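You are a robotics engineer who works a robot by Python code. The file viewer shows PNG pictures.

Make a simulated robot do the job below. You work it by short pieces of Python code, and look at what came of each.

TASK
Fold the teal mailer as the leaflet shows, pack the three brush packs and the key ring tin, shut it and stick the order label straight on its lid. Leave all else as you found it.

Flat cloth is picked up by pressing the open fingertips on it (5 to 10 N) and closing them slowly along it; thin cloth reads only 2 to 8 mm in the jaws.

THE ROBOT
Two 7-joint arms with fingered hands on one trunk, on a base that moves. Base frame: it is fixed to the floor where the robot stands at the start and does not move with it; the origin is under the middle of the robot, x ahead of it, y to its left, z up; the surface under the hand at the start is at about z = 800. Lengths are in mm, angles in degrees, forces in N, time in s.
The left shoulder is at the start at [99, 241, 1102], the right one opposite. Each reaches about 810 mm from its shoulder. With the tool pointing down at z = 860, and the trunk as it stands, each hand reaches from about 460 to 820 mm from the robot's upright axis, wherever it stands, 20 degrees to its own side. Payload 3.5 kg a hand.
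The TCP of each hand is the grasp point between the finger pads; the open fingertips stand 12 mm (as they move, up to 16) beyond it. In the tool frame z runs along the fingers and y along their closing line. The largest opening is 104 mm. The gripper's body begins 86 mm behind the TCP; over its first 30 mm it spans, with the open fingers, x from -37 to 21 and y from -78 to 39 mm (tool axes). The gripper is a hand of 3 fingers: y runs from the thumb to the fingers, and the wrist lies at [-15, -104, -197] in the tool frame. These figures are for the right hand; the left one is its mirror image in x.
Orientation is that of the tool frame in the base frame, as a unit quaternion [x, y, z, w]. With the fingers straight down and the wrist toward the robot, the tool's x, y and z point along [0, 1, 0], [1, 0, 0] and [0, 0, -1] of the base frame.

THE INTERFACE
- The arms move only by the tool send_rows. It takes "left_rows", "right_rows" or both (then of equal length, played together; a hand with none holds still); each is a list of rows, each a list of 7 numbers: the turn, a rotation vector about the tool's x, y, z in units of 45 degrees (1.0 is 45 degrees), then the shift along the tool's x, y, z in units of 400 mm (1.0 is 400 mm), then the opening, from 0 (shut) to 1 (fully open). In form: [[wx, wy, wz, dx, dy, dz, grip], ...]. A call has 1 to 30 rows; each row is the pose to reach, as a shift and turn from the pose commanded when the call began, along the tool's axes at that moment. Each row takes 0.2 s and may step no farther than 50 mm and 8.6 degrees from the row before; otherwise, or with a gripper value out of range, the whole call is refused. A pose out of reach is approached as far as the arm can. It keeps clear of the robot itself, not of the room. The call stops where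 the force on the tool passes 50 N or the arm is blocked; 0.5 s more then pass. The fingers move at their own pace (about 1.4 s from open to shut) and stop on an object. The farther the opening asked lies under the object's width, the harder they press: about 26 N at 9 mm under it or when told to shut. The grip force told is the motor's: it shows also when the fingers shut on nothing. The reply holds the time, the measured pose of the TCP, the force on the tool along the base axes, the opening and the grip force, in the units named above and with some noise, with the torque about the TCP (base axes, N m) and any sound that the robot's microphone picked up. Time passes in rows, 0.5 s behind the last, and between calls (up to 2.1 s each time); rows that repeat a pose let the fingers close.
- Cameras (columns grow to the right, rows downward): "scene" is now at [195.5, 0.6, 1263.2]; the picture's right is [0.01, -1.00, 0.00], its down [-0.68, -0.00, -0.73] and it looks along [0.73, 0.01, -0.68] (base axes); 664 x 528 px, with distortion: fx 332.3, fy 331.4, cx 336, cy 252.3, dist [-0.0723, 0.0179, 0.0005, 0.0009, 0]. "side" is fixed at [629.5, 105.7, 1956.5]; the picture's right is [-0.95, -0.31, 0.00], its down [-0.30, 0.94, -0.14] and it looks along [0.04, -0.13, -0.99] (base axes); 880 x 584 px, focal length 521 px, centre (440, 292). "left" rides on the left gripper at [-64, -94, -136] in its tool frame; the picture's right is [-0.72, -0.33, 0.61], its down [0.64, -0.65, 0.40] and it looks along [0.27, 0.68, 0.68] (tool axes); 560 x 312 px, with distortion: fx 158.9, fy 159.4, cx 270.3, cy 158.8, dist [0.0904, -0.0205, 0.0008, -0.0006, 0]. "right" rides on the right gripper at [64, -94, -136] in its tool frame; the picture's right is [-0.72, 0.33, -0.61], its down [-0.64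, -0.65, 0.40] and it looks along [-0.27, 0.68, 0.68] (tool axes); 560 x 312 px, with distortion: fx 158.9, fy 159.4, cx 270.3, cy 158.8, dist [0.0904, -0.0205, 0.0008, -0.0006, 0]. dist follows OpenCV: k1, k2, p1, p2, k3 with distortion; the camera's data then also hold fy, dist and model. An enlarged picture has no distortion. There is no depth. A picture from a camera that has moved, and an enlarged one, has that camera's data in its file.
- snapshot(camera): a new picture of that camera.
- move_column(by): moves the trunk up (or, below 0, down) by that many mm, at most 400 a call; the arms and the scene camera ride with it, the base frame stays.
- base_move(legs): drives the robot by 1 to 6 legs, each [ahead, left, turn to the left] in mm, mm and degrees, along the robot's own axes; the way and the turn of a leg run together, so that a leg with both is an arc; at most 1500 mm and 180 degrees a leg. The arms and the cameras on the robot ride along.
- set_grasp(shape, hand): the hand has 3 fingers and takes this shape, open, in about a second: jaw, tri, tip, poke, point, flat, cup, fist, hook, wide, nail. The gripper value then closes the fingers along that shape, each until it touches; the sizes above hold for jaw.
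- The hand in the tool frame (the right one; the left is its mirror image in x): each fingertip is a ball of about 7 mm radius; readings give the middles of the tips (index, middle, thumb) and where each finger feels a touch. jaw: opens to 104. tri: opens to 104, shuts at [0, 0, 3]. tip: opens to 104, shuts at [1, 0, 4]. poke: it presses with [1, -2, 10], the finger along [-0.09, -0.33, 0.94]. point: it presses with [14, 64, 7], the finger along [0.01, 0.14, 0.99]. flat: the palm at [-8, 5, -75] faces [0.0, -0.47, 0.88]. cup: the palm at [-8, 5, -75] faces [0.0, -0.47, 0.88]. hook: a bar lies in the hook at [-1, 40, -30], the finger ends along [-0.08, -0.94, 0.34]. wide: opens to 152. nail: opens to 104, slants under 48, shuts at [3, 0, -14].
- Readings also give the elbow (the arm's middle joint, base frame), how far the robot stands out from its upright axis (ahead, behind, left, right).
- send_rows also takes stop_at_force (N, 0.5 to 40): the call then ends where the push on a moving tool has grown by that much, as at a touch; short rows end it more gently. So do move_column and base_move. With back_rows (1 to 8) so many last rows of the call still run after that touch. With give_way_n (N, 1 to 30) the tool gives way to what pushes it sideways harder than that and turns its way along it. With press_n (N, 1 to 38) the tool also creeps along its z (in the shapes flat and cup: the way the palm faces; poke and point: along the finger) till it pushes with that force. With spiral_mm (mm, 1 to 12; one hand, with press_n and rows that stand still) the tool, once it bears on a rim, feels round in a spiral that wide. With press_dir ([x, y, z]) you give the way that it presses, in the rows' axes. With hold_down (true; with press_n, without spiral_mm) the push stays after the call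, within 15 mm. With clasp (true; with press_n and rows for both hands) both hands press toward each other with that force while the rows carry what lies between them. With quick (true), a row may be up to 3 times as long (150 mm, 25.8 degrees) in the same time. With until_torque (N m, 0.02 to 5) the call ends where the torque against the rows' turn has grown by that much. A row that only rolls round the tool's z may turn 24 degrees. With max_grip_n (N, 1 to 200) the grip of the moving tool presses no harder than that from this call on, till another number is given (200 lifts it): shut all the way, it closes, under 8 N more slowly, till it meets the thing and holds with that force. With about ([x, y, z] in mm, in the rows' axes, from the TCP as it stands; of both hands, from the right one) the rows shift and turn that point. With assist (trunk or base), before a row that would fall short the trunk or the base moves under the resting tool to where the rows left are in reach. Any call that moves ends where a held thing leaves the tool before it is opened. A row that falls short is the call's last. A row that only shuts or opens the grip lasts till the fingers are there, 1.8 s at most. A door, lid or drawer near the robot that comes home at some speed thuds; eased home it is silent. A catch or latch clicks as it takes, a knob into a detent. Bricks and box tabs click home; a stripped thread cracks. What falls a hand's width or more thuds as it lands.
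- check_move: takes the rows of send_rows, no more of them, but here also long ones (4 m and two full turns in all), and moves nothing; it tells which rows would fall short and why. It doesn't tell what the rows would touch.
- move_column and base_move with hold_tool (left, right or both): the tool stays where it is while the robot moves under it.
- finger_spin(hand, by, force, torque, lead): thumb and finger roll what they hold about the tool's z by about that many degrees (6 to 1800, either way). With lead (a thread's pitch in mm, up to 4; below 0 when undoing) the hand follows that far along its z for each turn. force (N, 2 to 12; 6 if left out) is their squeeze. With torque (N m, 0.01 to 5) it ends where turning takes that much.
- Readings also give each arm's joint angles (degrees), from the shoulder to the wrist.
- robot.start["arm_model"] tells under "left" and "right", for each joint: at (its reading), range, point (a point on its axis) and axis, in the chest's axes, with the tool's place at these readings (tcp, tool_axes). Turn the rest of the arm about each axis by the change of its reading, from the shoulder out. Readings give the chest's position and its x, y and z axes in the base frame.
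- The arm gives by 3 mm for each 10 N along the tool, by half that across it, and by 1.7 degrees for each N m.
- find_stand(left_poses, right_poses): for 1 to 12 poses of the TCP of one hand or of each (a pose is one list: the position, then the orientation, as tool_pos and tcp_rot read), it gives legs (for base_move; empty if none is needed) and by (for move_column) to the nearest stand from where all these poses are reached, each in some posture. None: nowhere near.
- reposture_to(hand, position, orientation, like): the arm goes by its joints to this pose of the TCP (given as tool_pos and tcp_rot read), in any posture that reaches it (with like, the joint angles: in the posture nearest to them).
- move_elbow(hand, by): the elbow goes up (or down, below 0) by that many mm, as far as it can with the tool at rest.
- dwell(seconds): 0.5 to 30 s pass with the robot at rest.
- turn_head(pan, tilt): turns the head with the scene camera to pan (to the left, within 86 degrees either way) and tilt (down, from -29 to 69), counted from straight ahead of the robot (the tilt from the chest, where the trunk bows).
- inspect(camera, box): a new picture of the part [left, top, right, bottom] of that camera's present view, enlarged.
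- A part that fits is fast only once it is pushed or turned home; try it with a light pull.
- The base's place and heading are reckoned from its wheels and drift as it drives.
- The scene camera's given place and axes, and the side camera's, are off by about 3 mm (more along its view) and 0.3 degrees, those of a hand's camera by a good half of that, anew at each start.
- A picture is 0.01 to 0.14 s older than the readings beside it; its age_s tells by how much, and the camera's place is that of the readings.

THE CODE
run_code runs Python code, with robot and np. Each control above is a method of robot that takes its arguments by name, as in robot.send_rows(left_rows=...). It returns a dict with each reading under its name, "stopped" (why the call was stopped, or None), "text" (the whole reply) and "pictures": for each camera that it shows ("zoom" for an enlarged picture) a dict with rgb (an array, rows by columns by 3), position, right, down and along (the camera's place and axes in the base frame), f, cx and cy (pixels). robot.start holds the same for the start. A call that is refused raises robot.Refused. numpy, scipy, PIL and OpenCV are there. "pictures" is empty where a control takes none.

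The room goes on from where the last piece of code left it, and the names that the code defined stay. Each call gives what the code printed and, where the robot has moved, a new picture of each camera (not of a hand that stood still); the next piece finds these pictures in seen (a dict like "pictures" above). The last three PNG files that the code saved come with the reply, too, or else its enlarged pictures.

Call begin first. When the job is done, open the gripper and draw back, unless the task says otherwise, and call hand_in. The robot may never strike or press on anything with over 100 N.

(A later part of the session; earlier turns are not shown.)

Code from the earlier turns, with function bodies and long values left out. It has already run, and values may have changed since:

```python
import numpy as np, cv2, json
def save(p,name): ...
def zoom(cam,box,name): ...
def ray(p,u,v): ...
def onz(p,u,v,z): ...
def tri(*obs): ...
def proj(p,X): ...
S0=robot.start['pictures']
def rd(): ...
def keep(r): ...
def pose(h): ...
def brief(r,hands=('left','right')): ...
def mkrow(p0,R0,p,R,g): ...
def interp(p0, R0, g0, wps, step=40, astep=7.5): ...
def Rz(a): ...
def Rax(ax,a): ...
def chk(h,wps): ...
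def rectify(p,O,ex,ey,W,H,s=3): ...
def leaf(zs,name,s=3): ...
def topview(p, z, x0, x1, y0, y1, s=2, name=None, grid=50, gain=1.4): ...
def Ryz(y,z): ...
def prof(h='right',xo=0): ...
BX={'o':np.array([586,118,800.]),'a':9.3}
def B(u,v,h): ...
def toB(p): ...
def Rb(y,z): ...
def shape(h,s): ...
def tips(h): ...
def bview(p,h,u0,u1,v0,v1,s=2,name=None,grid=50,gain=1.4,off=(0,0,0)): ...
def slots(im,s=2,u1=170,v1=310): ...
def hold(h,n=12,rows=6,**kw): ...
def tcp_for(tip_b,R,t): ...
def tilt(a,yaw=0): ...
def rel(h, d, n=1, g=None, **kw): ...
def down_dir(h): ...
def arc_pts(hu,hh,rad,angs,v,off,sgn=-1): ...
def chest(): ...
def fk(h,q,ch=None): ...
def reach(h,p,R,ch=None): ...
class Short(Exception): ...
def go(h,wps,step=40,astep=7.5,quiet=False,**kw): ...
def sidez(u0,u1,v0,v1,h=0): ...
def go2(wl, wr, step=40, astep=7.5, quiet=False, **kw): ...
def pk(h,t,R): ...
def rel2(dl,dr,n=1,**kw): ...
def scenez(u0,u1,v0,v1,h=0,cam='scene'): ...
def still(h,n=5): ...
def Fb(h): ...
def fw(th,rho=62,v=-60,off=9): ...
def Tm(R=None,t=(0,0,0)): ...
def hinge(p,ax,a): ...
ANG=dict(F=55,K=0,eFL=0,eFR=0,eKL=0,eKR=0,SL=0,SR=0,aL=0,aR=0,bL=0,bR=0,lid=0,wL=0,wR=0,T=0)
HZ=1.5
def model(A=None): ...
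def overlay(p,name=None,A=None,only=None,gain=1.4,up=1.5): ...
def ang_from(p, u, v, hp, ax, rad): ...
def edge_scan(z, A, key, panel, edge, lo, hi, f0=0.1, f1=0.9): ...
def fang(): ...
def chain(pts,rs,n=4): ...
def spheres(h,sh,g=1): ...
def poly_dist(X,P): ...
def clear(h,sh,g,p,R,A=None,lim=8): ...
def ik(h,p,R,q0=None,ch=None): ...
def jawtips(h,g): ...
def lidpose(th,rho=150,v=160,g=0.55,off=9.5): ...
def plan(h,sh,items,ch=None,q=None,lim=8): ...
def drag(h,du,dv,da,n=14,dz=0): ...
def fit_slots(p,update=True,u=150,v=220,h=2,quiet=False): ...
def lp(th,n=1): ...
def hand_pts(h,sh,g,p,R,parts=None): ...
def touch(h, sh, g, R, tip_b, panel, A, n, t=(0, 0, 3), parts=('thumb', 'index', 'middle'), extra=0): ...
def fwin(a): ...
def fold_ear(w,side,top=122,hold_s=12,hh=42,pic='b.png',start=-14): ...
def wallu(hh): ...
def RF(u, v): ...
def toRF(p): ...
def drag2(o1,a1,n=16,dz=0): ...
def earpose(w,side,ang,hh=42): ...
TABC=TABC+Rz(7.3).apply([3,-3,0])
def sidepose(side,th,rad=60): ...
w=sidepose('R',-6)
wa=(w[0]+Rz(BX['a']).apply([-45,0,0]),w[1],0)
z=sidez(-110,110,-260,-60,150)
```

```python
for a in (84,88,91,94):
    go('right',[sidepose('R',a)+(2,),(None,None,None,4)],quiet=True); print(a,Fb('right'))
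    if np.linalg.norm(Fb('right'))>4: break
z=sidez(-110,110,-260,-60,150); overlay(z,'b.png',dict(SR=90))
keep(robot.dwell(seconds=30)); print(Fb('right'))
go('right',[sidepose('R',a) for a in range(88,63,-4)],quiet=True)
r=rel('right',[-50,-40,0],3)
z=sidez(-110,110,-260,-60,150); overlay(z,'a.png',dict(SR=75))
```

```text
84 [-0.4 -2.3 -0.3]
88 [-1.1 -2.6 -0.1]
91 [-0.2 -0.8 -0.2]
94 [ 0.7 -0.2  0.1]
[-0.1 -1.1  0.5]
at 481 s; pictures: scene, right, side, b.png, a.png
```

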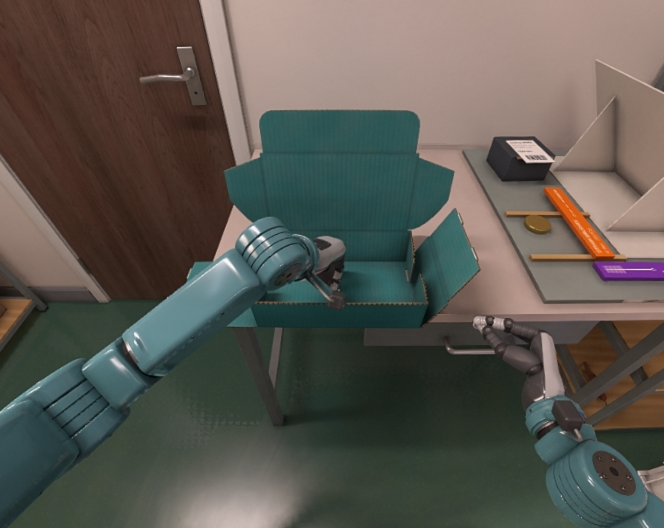

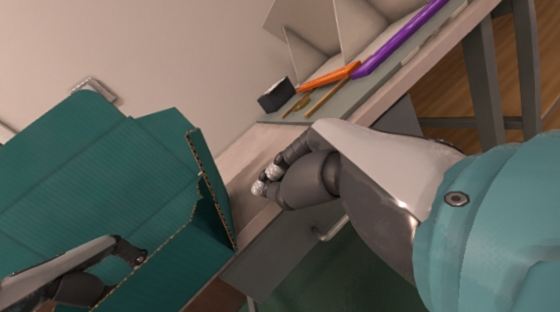

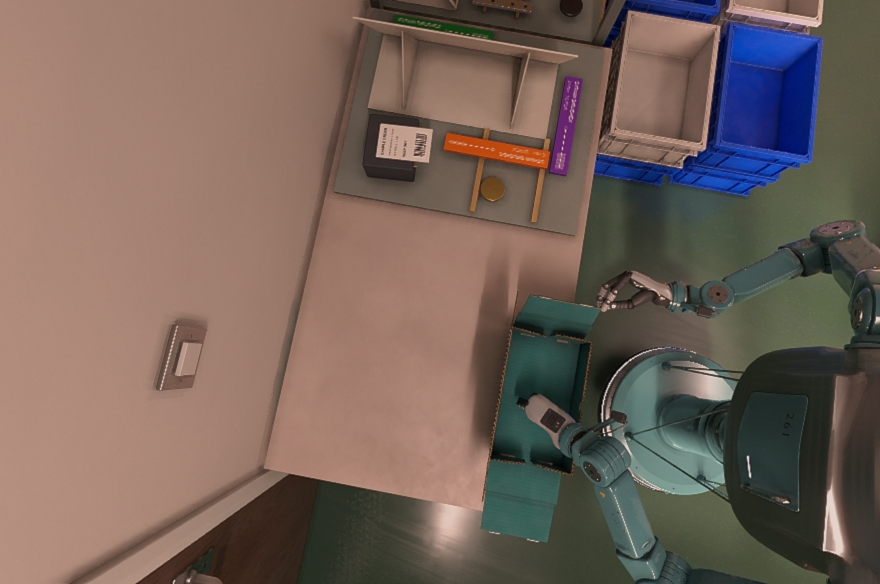

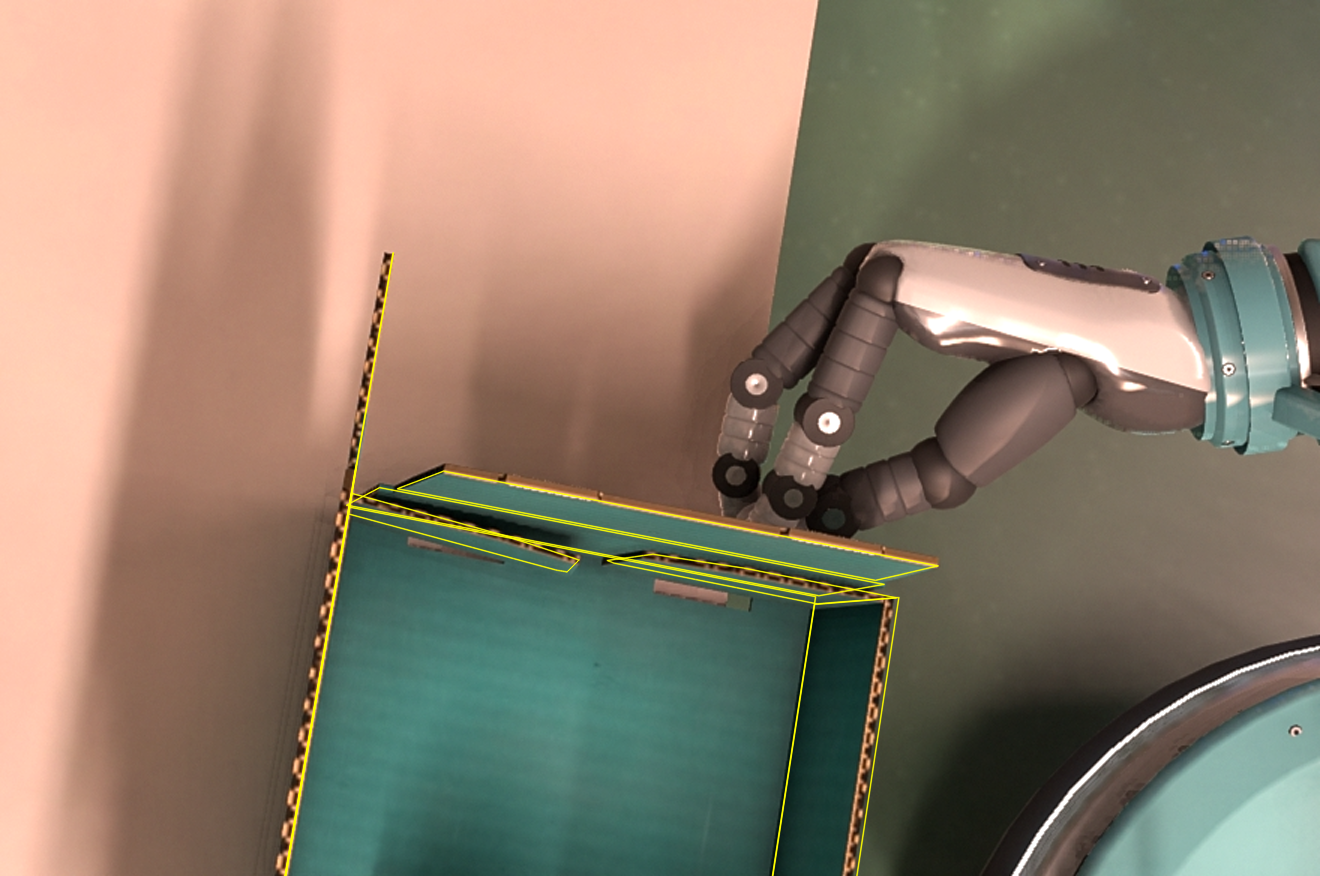

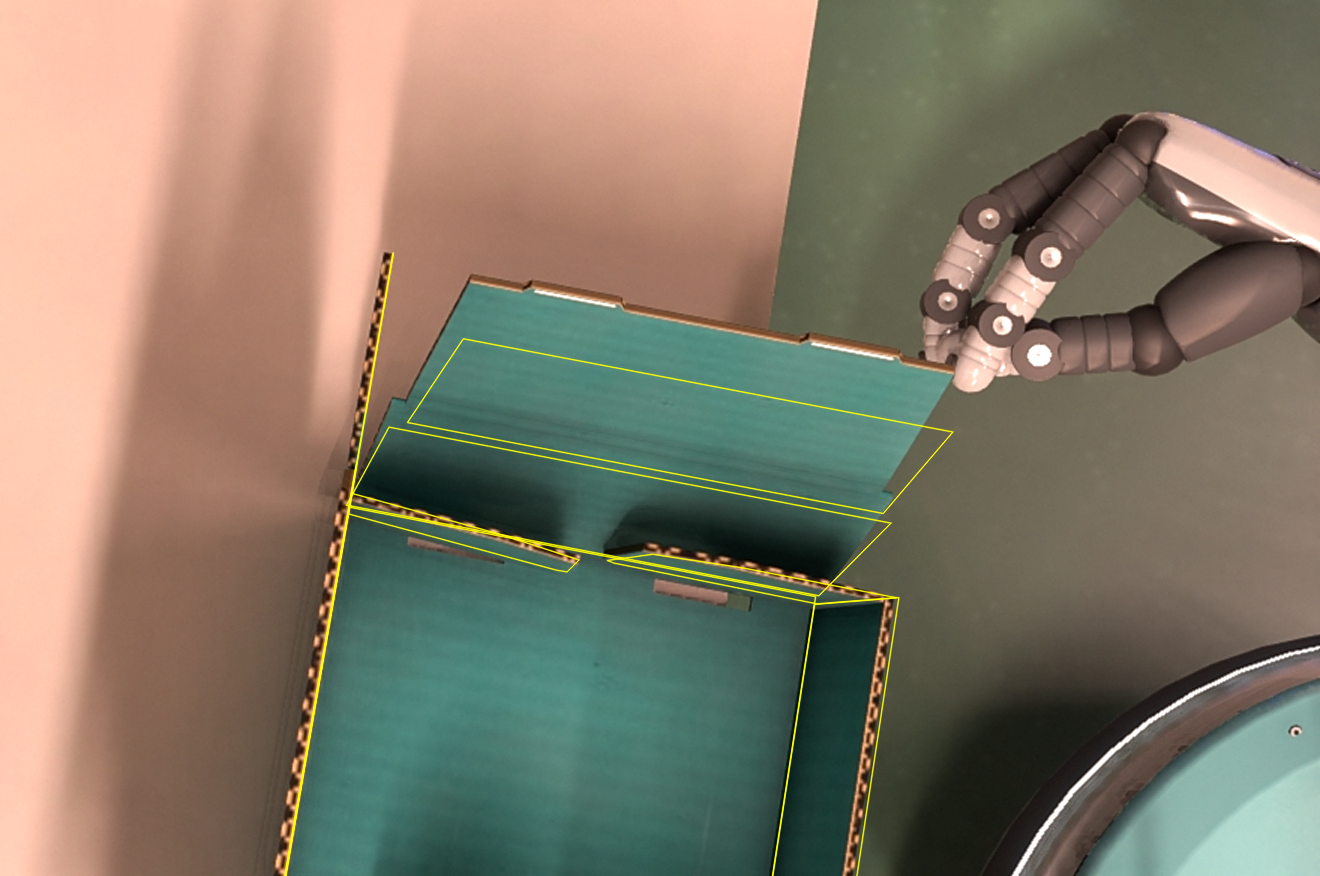

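```python
ANG.update(SR=67,F=86)
def unhold(h):
    s=1 if h=='left' else -1
    r=rel(h,[0,0,20],2); r=rel(h,[-5,0,100],3)
def pin(h,u=5,v=None,n=18,R=None):
    s=1 if h=='left' else -1; v=s*15 if v is None else v
    Rh=R if R is not None else tilt(5,-s*25)
    go(h,[(B(u,v,125),Rh,0),(B(u,v,25),Rh,0,5)],quiet=True)
    go(h,[(B(u,v,5),Rh,0,8)],stop_at_force=3,quiet=True)
    hold(h,n,rows=8,press_dir=down_dir(h))
unhold('left')
go('left',[(B(-50,180,150),tilt(25,-35),0)],quiet=True)
go('right',[(B(-125,-225,120),None,0),(B(-70,-130,190),tilt(30,25),0),(B(-15,-30,150),tilt(10,25),0)],quiet=True)
z=sidez(-160,160,-300,300); fit_slots(z,False)
pin('right')
w=sidepose('L',-6); wa=(w[0]+Rz(BX['a']).apply([-45,0,0]),w[1],0)
go('left',[(B(-115,240,90),w[1],0),wa],quiet=True)
go('left',[w+(5,)]); print(tips('left'))
```

```text
t=488.3 stop=None
 right p=[ 320.5 -124.2  926.8] F=[-0.1 -1.3 -0.4] w=0.0 gf=26.4 y=[0.8, -0.59, 0.14] z=[0.6, 0.76, -0.26] j=[-13, 55, -16, 144, 142, 43, -29]
  right hand out of reach, approached as far as the arm can: row 4 (row 4: joint 4 at its end (1 is at the shoulder); short by 6.0 mm and 4.0 degrees) | right joints allow a turn about the tool's z of: [0.0, -30.0]
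Traceback (most recent call last):
  File "code60", line 14, in <module>
    go('right',[(B(-125,-225,120),None,0),(B(-70,-130,190),tilt(30,25),0),(B(-15,-30,150),tilt(10,25),0)],quiet=True)
    ~~^^^^^^^^^^^^^^^^^^^^^^^^^^^^^^^^^^^^^^^^^^^^^^^^^^^^^^^^^^^^^^^^^^^^^^^^^^^^^^^^^^^^^^^^^^^^^^^^^^^^^^^^^^^^^^^
  File "code23", line 33, in go
    brief(r,(h,)); raise Short(str(r['stopped']))
                   ^^^^^^^^^^^^^^^^^^^^^^^^^^^^^^
Short: None
at 488 s; pictures: scene, right, left, side
```

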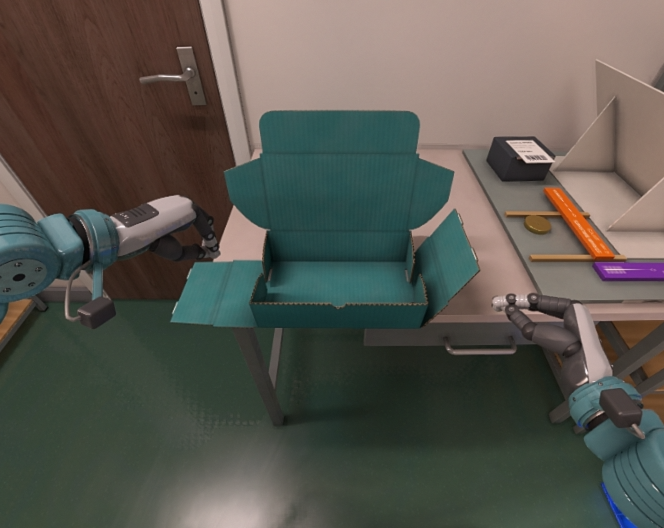

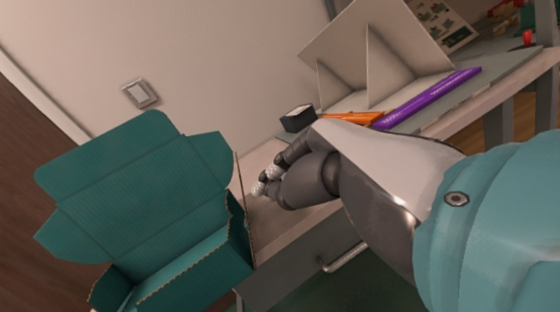

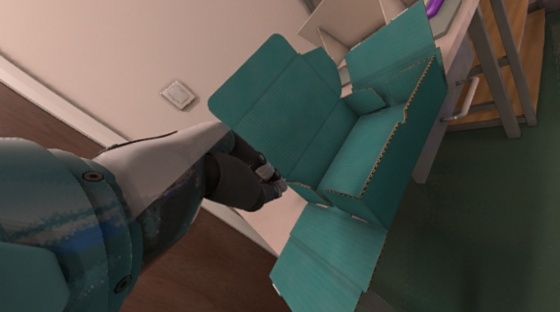

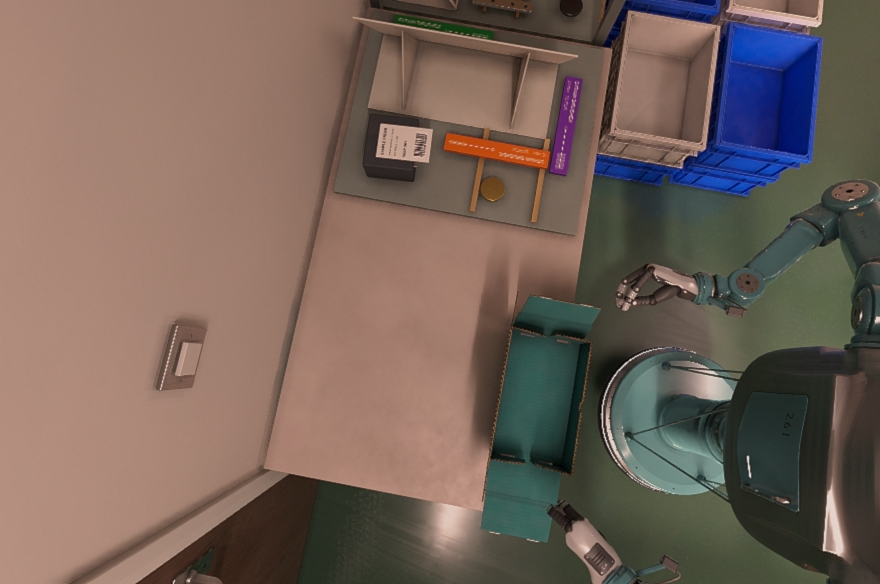

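```python
print(reach('right',*pose('right')))
r=chk('right',[(B(-70,-260,190),pose('right')[1]),(B(-30,-200,210),tilt(35,40)),(B(-20,-60,190),tilt(15,25)),(B(5,-15,125),tilt(5,25)),(B(5,-15,14),tilt(5,25))])
```

```text
236.94159251379065
right hand would fall short: row 2, 3, 4, 5 (row 2: joint 3, 5 at its end (1 is at the shoulder); short by 3.0 mm and 4.0 degrees; another posture of the arm reaches the last pose; with assist the robot looks for a place from which the rows are in reach)
right fingertips at the last pose, as now bent (base frame): [[411.0, 90.0, 813.0], [427.0, 78.0, 811.0], [423.0, 88.0, 816.0]]
at 490 s; pictures: scene, side
```

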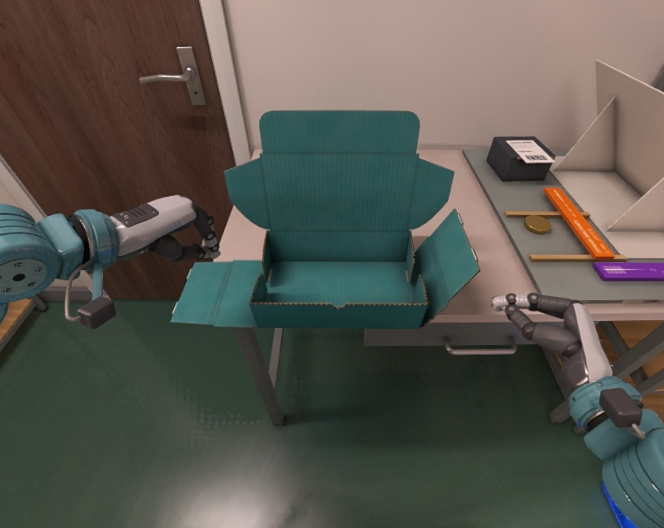

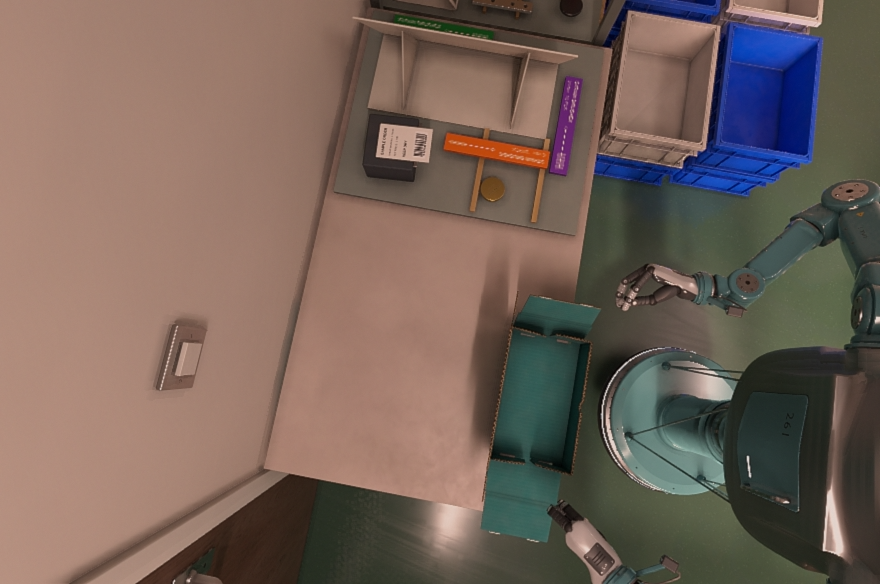

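```python
Rhs=sidepose('R',0)[1]
W=[(B(-110,-265,100),Rhs),(B(-70,-290,150),tilt(32,66)),(B(-40,-220,215),tilt(25,50)),(B(-20,-60,190),tilt(15,25)),(B(5,-15,125),tilt(5,25)),(B(5,-15,14),tilt(5,25))]
r=chk('right',W)
if 'every row' in r['text']:
    go('right',[w+(0,) for w in W[:4]])
```

```text
every row is in reach
right fingertips at the last pose, as now bent (base frame): [[411.0, 90.0, 813.0], [427.0, 78.0, 811.0], [423.0, 88.0, 816.0]]
t=499.6 stop=None
 right p=[398.6  39.8 989.1] F=[-0.5  0.2  0.3] w=0.0 gf=26.2 y=[0.82, 0.51, 0.25] z=[0.22, 0.13, -0.97] j=[67, 26, -45, 120, 36, -89, 38]
  right joints allow a turn about the tool's z of: [40.0, -210.0]
at 500 s; pictures: scene, right, side
```

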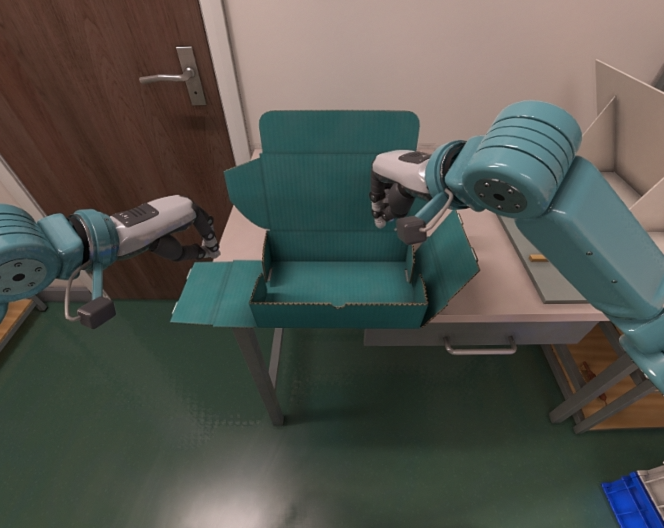

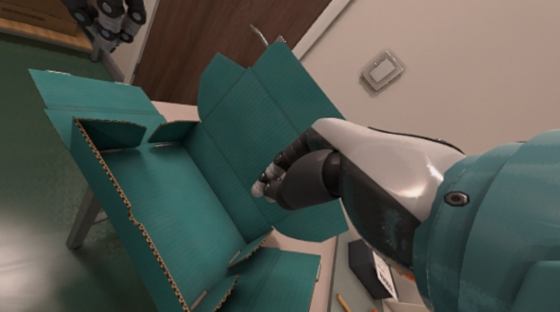

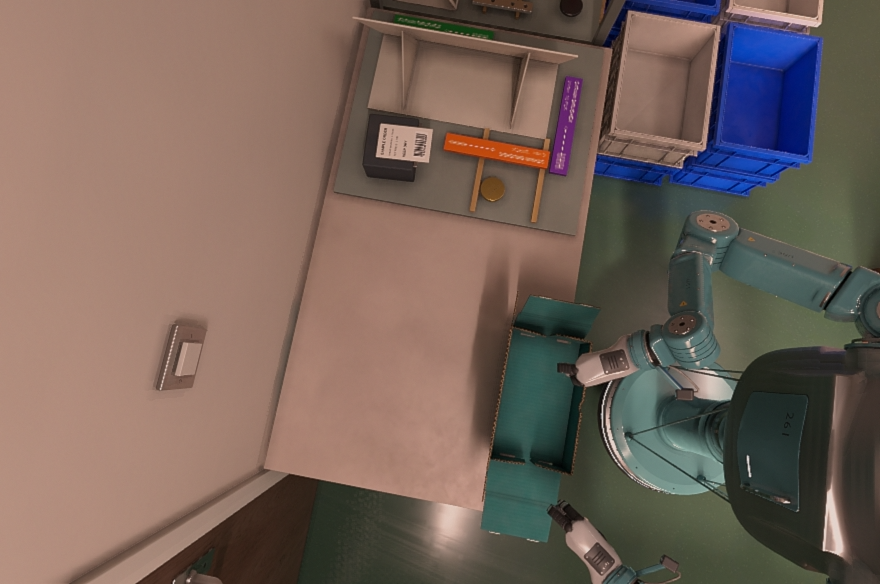

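```python
z=sidez(-160,160,-300,300); fit_slots(z,False)
pin('right')
w=sidepose('L',-6); wa=(w[0]+Rz(BX['a']).apply([-45,0,0]),w[1],0)
W=[(B(-70,285,140),tilt(32,-66),0),(B(-125,240,85),w[1],0),wa,w]
r=chk('left',W+[sidepose('L',45),sidepose('L',90)])
assert 'every row' in r['text']
go('left',W[:3],quiet=True); go('left',[w+(5,)]); print(tips('left'))
for a0,a1 in ((-4,20),(24,52),(56,80)):
    go('left',[sidepose('L',a) for a in range(a0,a1+1,4)]+[(None,None,None,4)],quiet=True); print(a1,Fb('left'),Fb('right'))
z=sidez(-110,110,60,260,150); overlay(z,'a.png',dict(SL=80))
```

```text
slots? [[ 41.1 131.6]]
t=508.1 stop=None
 right p=[420.9  90.1 812.1] F=[ 1.9 -1.6 17.1] w=0.0 gf=26.2 y=[0.85, 0.52, 0.1] z=[0.09, 0.05, -0.99] j=[58, 17, -57, 96, 24, -71, 36]
  right joints allow a turn about the tool's z of: [110.0, -100.0]
every row is in reach
left fingertips at the last pose, as now bent (base frame): [[356.0, 249.0, 868.0], [353.0, 253.0, 850.0], [352.0, 251.0, 861.0]]
t=515.8 stop=None
 left p=[320.3 291.3 776.2] F=[0.2 0.  0.6] w=0.0 gf=26.0 y=[0.22, 0.97, 0.0] z=[0.97, -0.22, -0.06] j=[-4, 13, -27, 102, 90, 46, 6]
  left joints allow a turn about the tool's z of: [360.0, -60.0]
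[[-64.9 197.  -17.5]
 [-65.7 198.8 -35.5]
 [-68.2 197.9 -25.5]]
20 [ 0.1  1.  -2.6] [ 1.  -0.5 17.1]
52 [-1.   0.9 -0.8] [ 2.8  0.6 17.8]
80 [-0.4  0.1 -0.5] [ 2.2 -0.9 16.3]
at 523 s; pictures: scene, right, left, side, a.png
```

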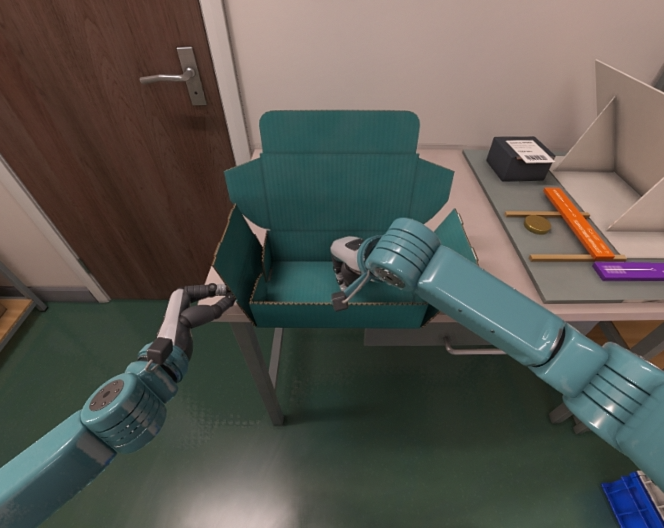

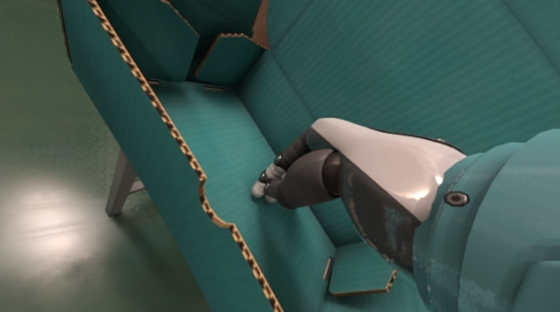

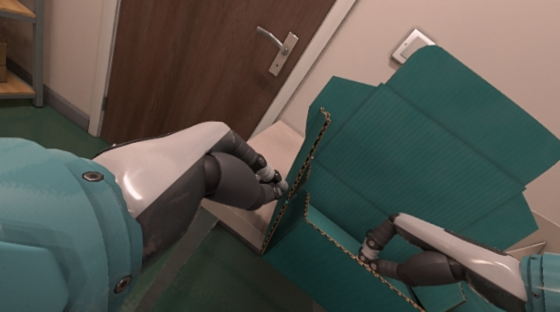

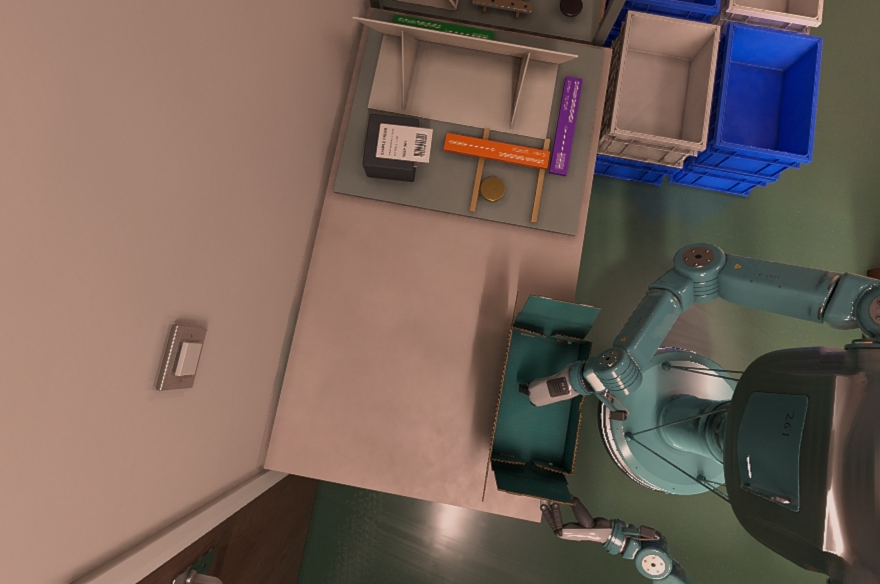

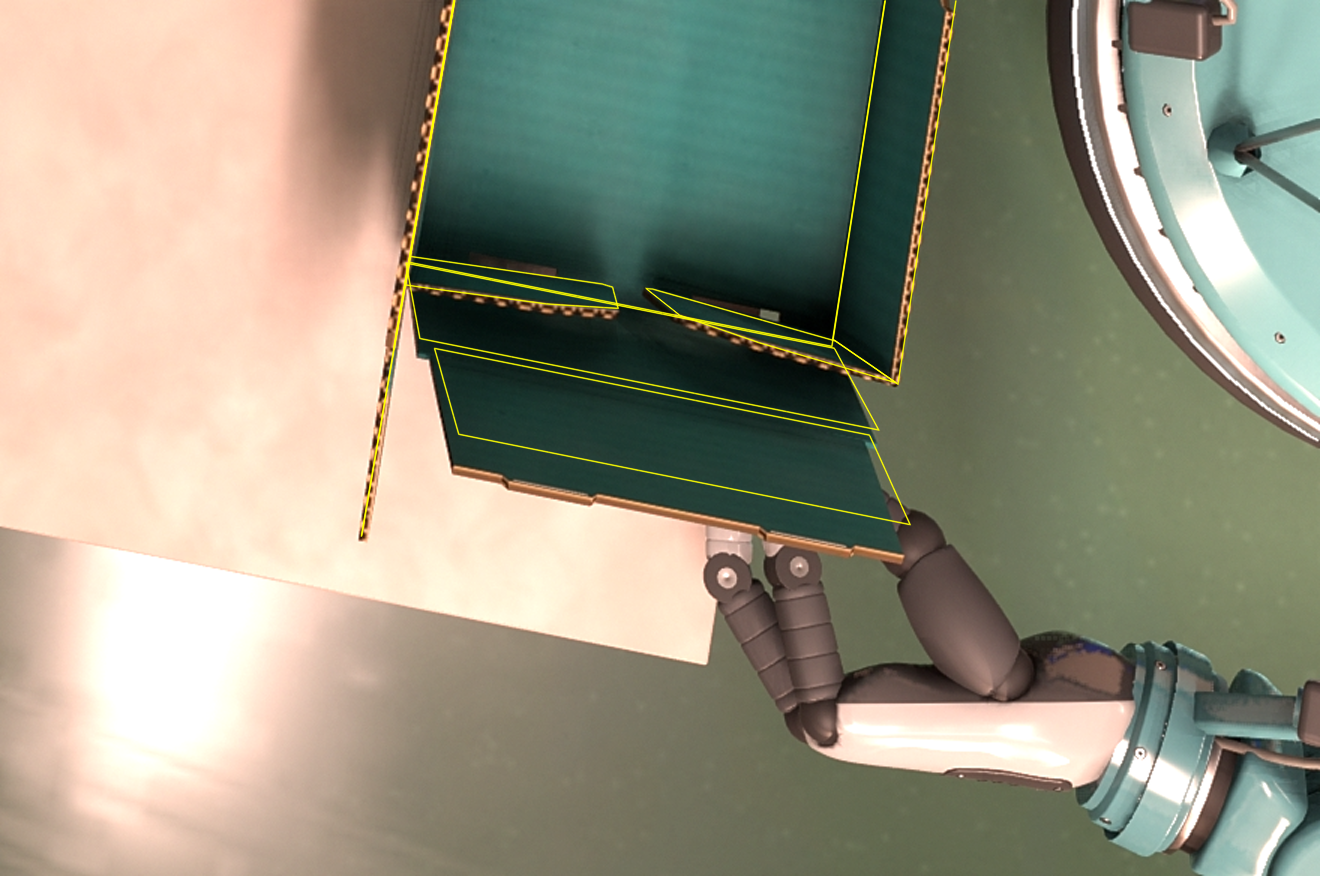

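```python
for a in (84,88,92,95,97):
    go('left',[sidepose('L',a)+(2,),(None,None,None,4)],quiet=True); print(a,Fb('left'))
    if np.linalg.norm(Fb('left'))>4: break
z=sidez(-110,110,60,260,150); overlay(z,'b.png',dict(SL=90))
keep(robot.dwell(seconds=15))
go('left',[sidepose('L',a) for a in range(88,59,-4)],quiet=True)
W=[(B(-105,255,80),sidepose('L',0)[1],0),(B(-60,295,140),tilt(32,-66),0)]
r=chk('left',W); assert 'every row' in r['text']
go('left',W)
def rollA(side,th,phi):
    a=min(0.6*phi,90); return {'S'+side:th,'a'+side:a,'b'+side:phi-a}
def rollpose(side,th,phi,u=0):
    s=1 if side=='L' else -1; h='left' if s>0 else 'right'; A=rollA(side,th,phi); key='I'+side
    P=model(A)[key]; t=np.radians(th+phi); e=np.array([0,s*np.cos(t),np.sin(t)]); n=np.array([0,-s*np.sin(t),np.cos(t)])
    c=(P[0]+P[3])/2+e*np.interp(phi,[0,120,180],[52,54,50])+[u,0,0]
    R=tilt(np.interp(th+phi,[60,90,150,220],[40,30,12,0]),-s*np.interp(phi,[0,120],[72,84]))
    g=float(np.interp(phi,[0,90],[0.45,0.75]))
    for it in range(14):
        ix,md,_=jawtips(h,g); w=touch(h,'jaw',g,R,c,key,A,n,t=(ix+md)/2,parts=('index','middle'))
        if phi<100: break
        X,rr=hand_pts(h,'jaw',g,w[0],R,('thumb',)); low=X[:,2]<85
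        d=(s*X[low,1]-rr[low]).min()-140-np.interp(phi,[100,140,160],[10,4,0]) if low.any() else 0
        if abs(d)<0.4: break
        g=float(np.clip(g-d/110,0,1))
    return (w[0],R,g)
seq=[(62,0),(75,0),(90,0),(90,30),(90,60),(90,90),(90,105),(90,120),(90,135),(90,150),(90,165),(90,178)]
plan('left','jaw',[((th,ph,round(rollpose('L',th,ph)[2],2)),rollpose('L',th,ph),rollA('L',th,ph)) for th,ph in seq]);
print(np.array([toB(rollpose('L',th,ph)[0]) for th,ph in seq]))
```

```text
84 [0.3 0.8 0.3]
88 [ 0.8  0.3 -1. ]
92 [ 0.7  1.7 -0.1]
95 [ 0.8  2.2 -0.2]
97 [-0.5  3.3  0.5]
every row is in reach
left fingertips at the last pose, as now bent (base frame): [[313.0, 385.0, 936.0], [330.0, 389.0, 937.0], [320.0, 390.0, 937.0]]
t=555.1 stop=None
 left p=[319.1 388.  940.7] F=[ 0.4 -0.5 -0.1] w=0.0 gf=25.8 y=[0.43, -0.73, 0.53] z=[0.27, -0.46, -0.85] j=[55, 75, -48, 95, -36, 52, 104]
  left joints allow a turn about the tool's z of: [300.0, -30.0]
(62, 0, 0.45) reach 486 err 0 [57, 57, -51, 78, -35, 57, 93] ['index/IL 3', 'middle/IL 0']
(75, 0, 0.45) reach 466 err 0 [64, 58, -58, 85, -40, 51, 102] ['index/IL 0', 'middle/IL -0']
(90, 0, 0.45) reach 449 err 0 [76, 57, -71, 91, -44, 45, 111] ['index/IL 0', 'middle/IL 3']
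(90, 30, 0.55) reach 449 err 0 [90, 53, -85, 90, -50, 45, 121] ['index/IL 0', 'middle/IL 3']
(90, 60, 0.65) reach 457 err 0 [99, 46, -96, 88, -53, 46, 126] ['index/IL -0', 'middle/IL 1']
(90, 90, 0.75) reach 468 err 0 [99, 41, -98, 84, -56, 49, 126] ['index/IL 0', 'middle/IL 0']
(90, 105, 0.63) reach 475 err 0 [98, 38, -98, 82, -59, 50, 127] ['index/IL 0', 'middle/IL 0']
(90, 120, 0.59) reach 482 err 0 [97, 36, -97, 80, -61, 53, 127] ['thumb/SL 7', 'index/IL 1', 'middle/IL -0']
(90, 135, 0.52) reach 484 err 0 [95, 36, -97, 79, -64, 53, 127] ['thumb/SL 6', 'index/IL 1', 'middle/IL 0']
(90, 150, 0.37) reach 487 err 0 [93, 36, -96, 78, -64, 53, 126] ['thumb/SL 2', 'index/IL 1', 'middle/IL -0']
(90, 165, 0.24) reach 489 err 0 [92, 36, -95, 77, -65, 54, 125] ['thumb/SL 0', 'index/IL 1', 'middle/IL -0']
(90, 178, 0.13) reach 490 err 0 [91, 36, -94, 77, -65, 54, 125] ['thumb/SL 0', 'index/eFL 1', 'index/IL 2', 'middle/eKL 0', 'middle/IL 0']
[[-10.4 236.8  95.7]
 [-10.8 208.7 112.3]
 [-11.1 175.8 122.2]
 [-11.4 152.1 123.2]
 [-10.9 132.8 110.8]
 [ -9.7 124.9  86.7]
 [ -7.7 117.9  74.3]
 [ -6.4 118.   61.3]
 [ -6.1 121.7  49.5]
 [ -5.2 123.6  39.1]
 [ -4.5 128.4  32.7]
 [ -3.9 133.9  29.7]]
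at 555 s; pictures: scene, left, side, b.png
```

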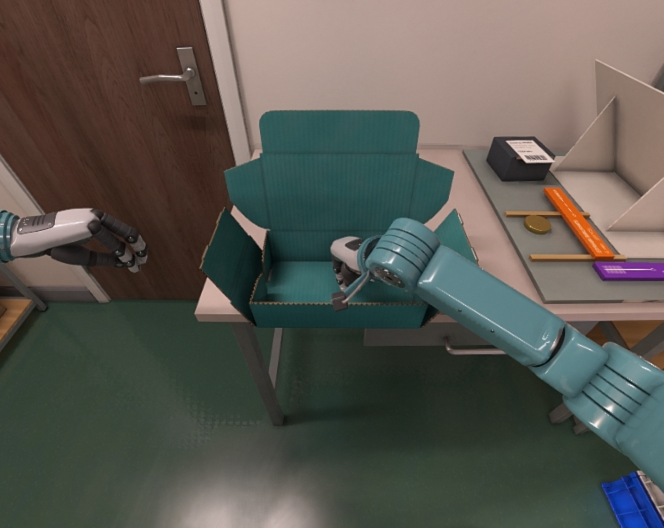

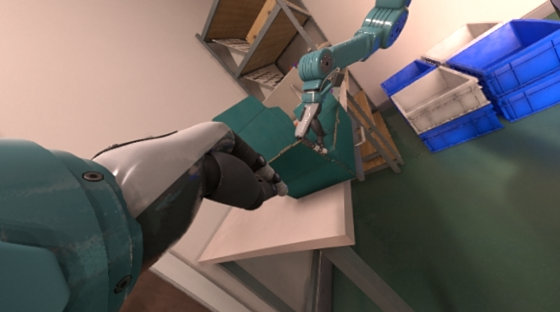

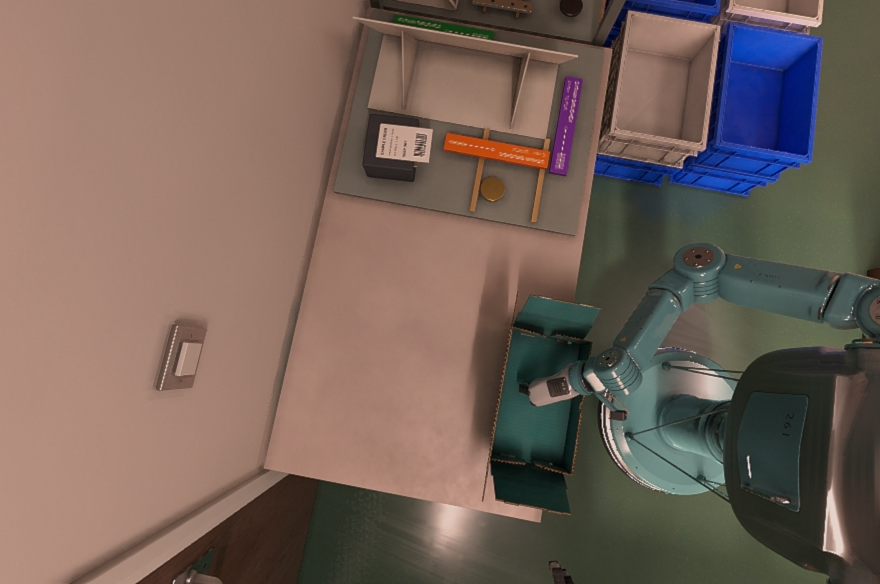

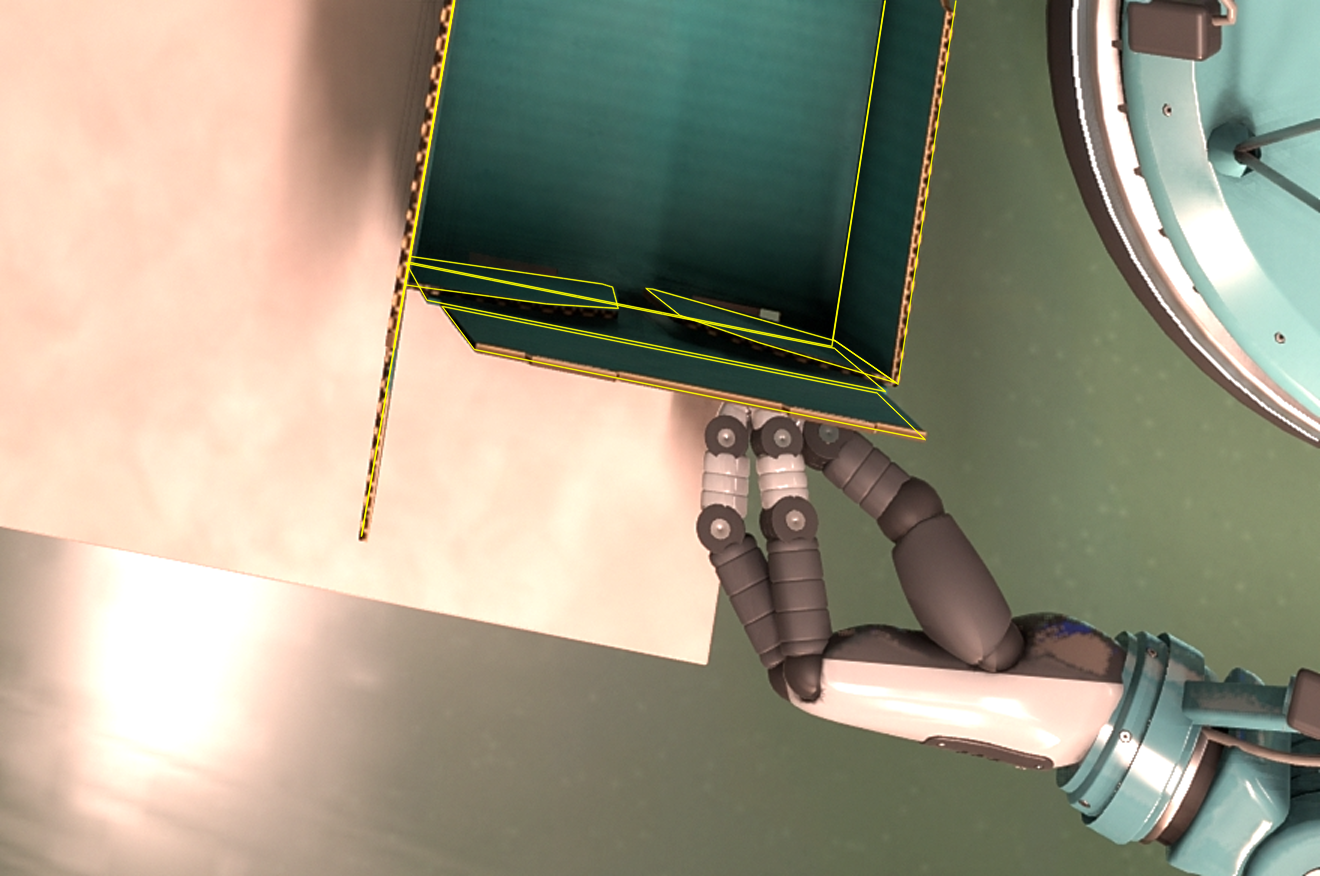

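```python
ANG.update(SL=66)
go('left',[rollpose('L',54,0)+(6,)],quiet=True)
go('left',[rollpose('L',a,0) for a in range(58,91,4)]+[(None,None,None,4)],quiet=True); print(Fb('left'))
go('left',[rollpose('L',90,a) for a in range(5,46,5)]+[(None,None,None,4)],quiet=True); print(Fb('left'),Fb('right'))
z=sidez(-110,110,30,230,150); overlay(z,'b.png',rollA('L',90,45))
go('left',[rollpose('L',90,a) for a in range(50,91,5)]+[(None,None,None,4)],quiet=True); print(Fb('left'),Fb('right'))
z=scenez(-90,90,30,230,110); overlay(z,'a.png',rollA('L',90,90))
```

```text
[ 0.7  0.1 -0.3]
[-0.9  1.5  0.5] [ 2.  -0.4 16.3]
[-0.4  0.6  1.7] [ 3.9 -2.7 16.7]
at 566 s; pictures: scene, left, side, b.png, a.png
```

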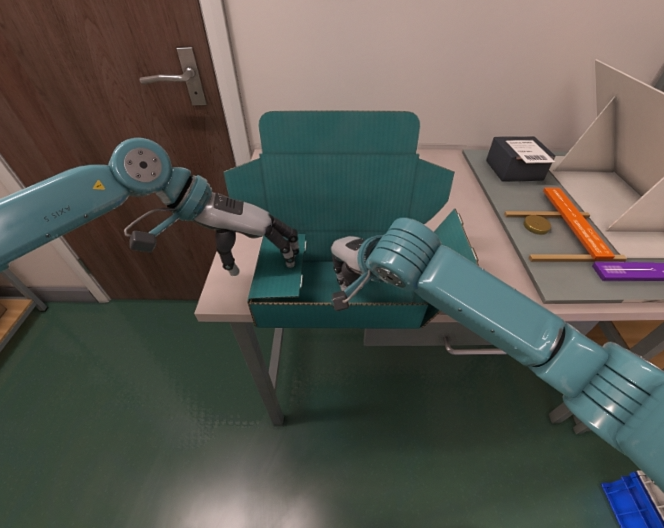

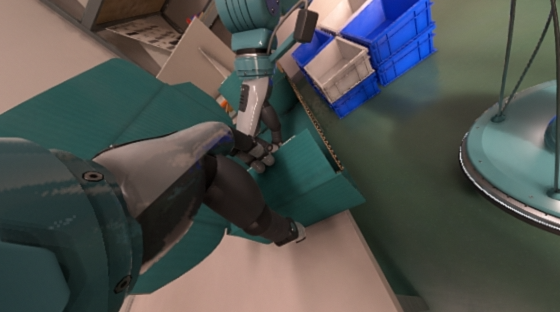

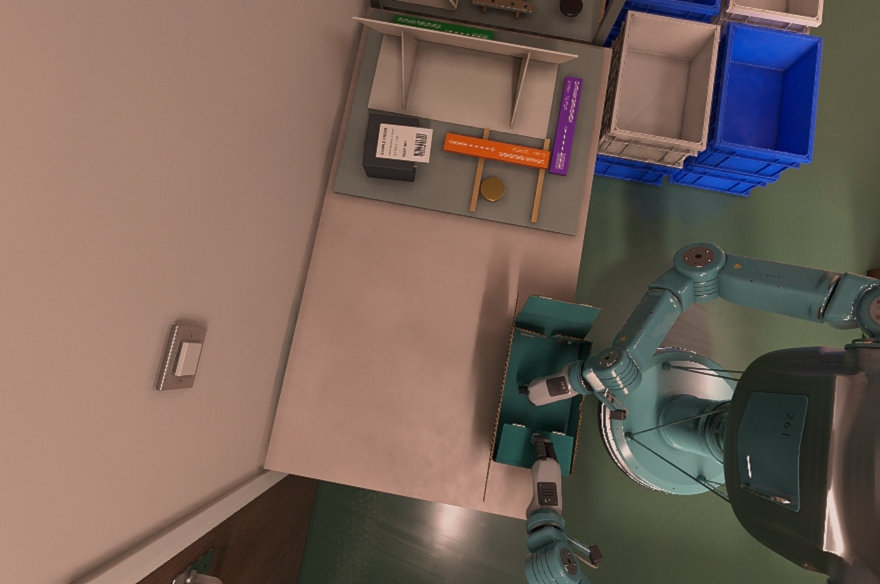

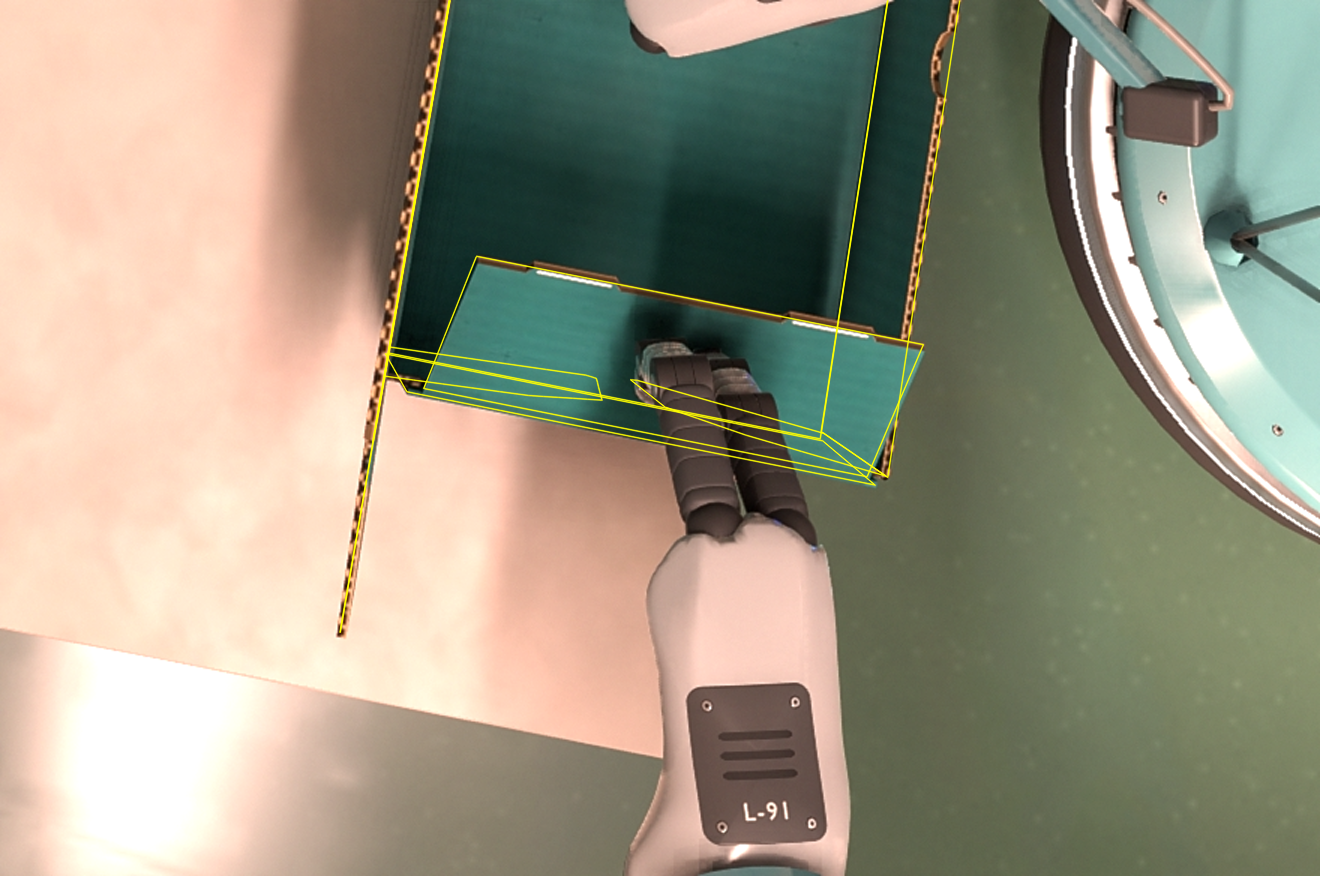

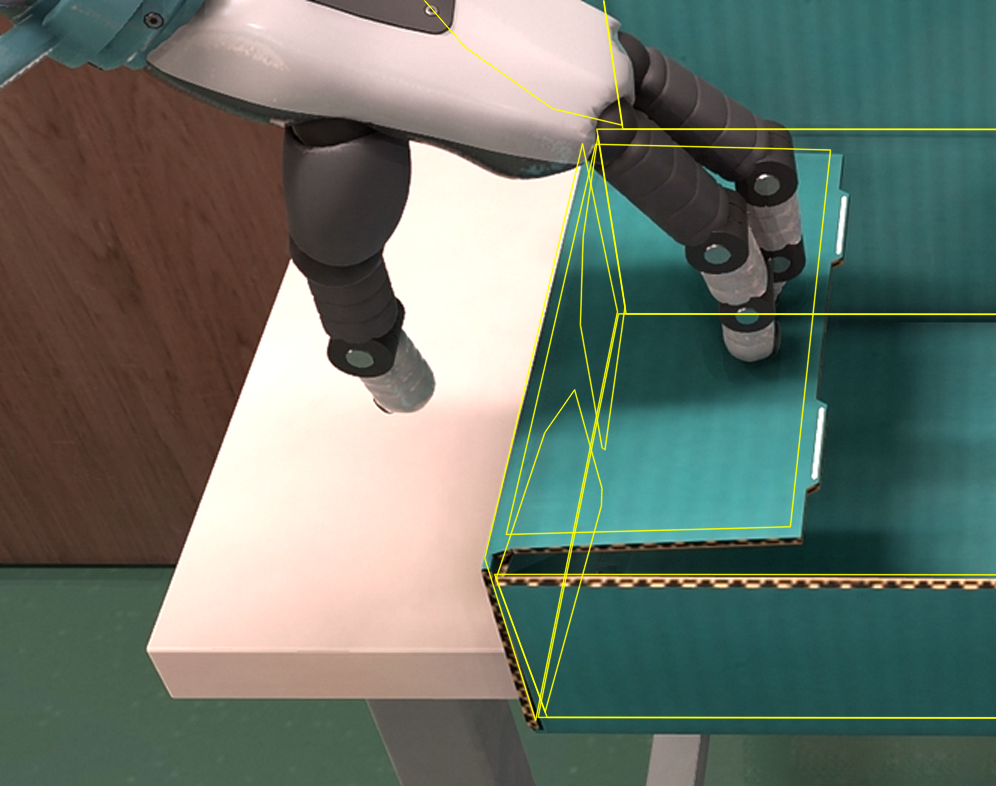

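```python
go('left',[rollpose('L',90,a)+(2,) for a in range(96,133,6)]+[(None,None,None,4)],quiet=True,max_grip_n=15); print(Fb('left'),Fb('right'),tips('left'))
z=scenez(-90,90,30,230,110); overlay(z,'b.png',rollA('L',90,132))
r=go('left',[rollpose('L',90,a)+(2,) for a in range(138,163,6)]+[(None,None,None,4)]); print(Fb('left'),Fb('right'),tips('left'))
z=scenez(-90,90,30,230,110); overlay(z,'a.png',rollA('L',90,162))
```

```text
[ 1.1 -1.5  2.7] [ 4.3 -2.6 17.4] [[ -8.4  85.9  47.1]
 [  9.1  87.8  47.9]
 [ -8.6 155.9  49. ]]
t=573.2 stop=None
 left p=[392.8 231.5 834.6] F=[-2.1  1.7  2.3] w=25.7 gf=3.9 y=[0.22, -0.97, -0.01] z=[-0.01, 0.01, -1.0] j=[83, 35, -80, 77, -76, 62, 129]
  left joints allow a turn about the tool's z of: [60.0, -20.0]
[-1.9  1.9  2.3] [ 4.4 -2.9 16.5] [[ -7.8 110.8  30. ]
 [  9.  110.2  31.3]
 [ -5.7 146.2  33. ]]
at 573 s; pictures: scene, left, side, b.png, a.png
```

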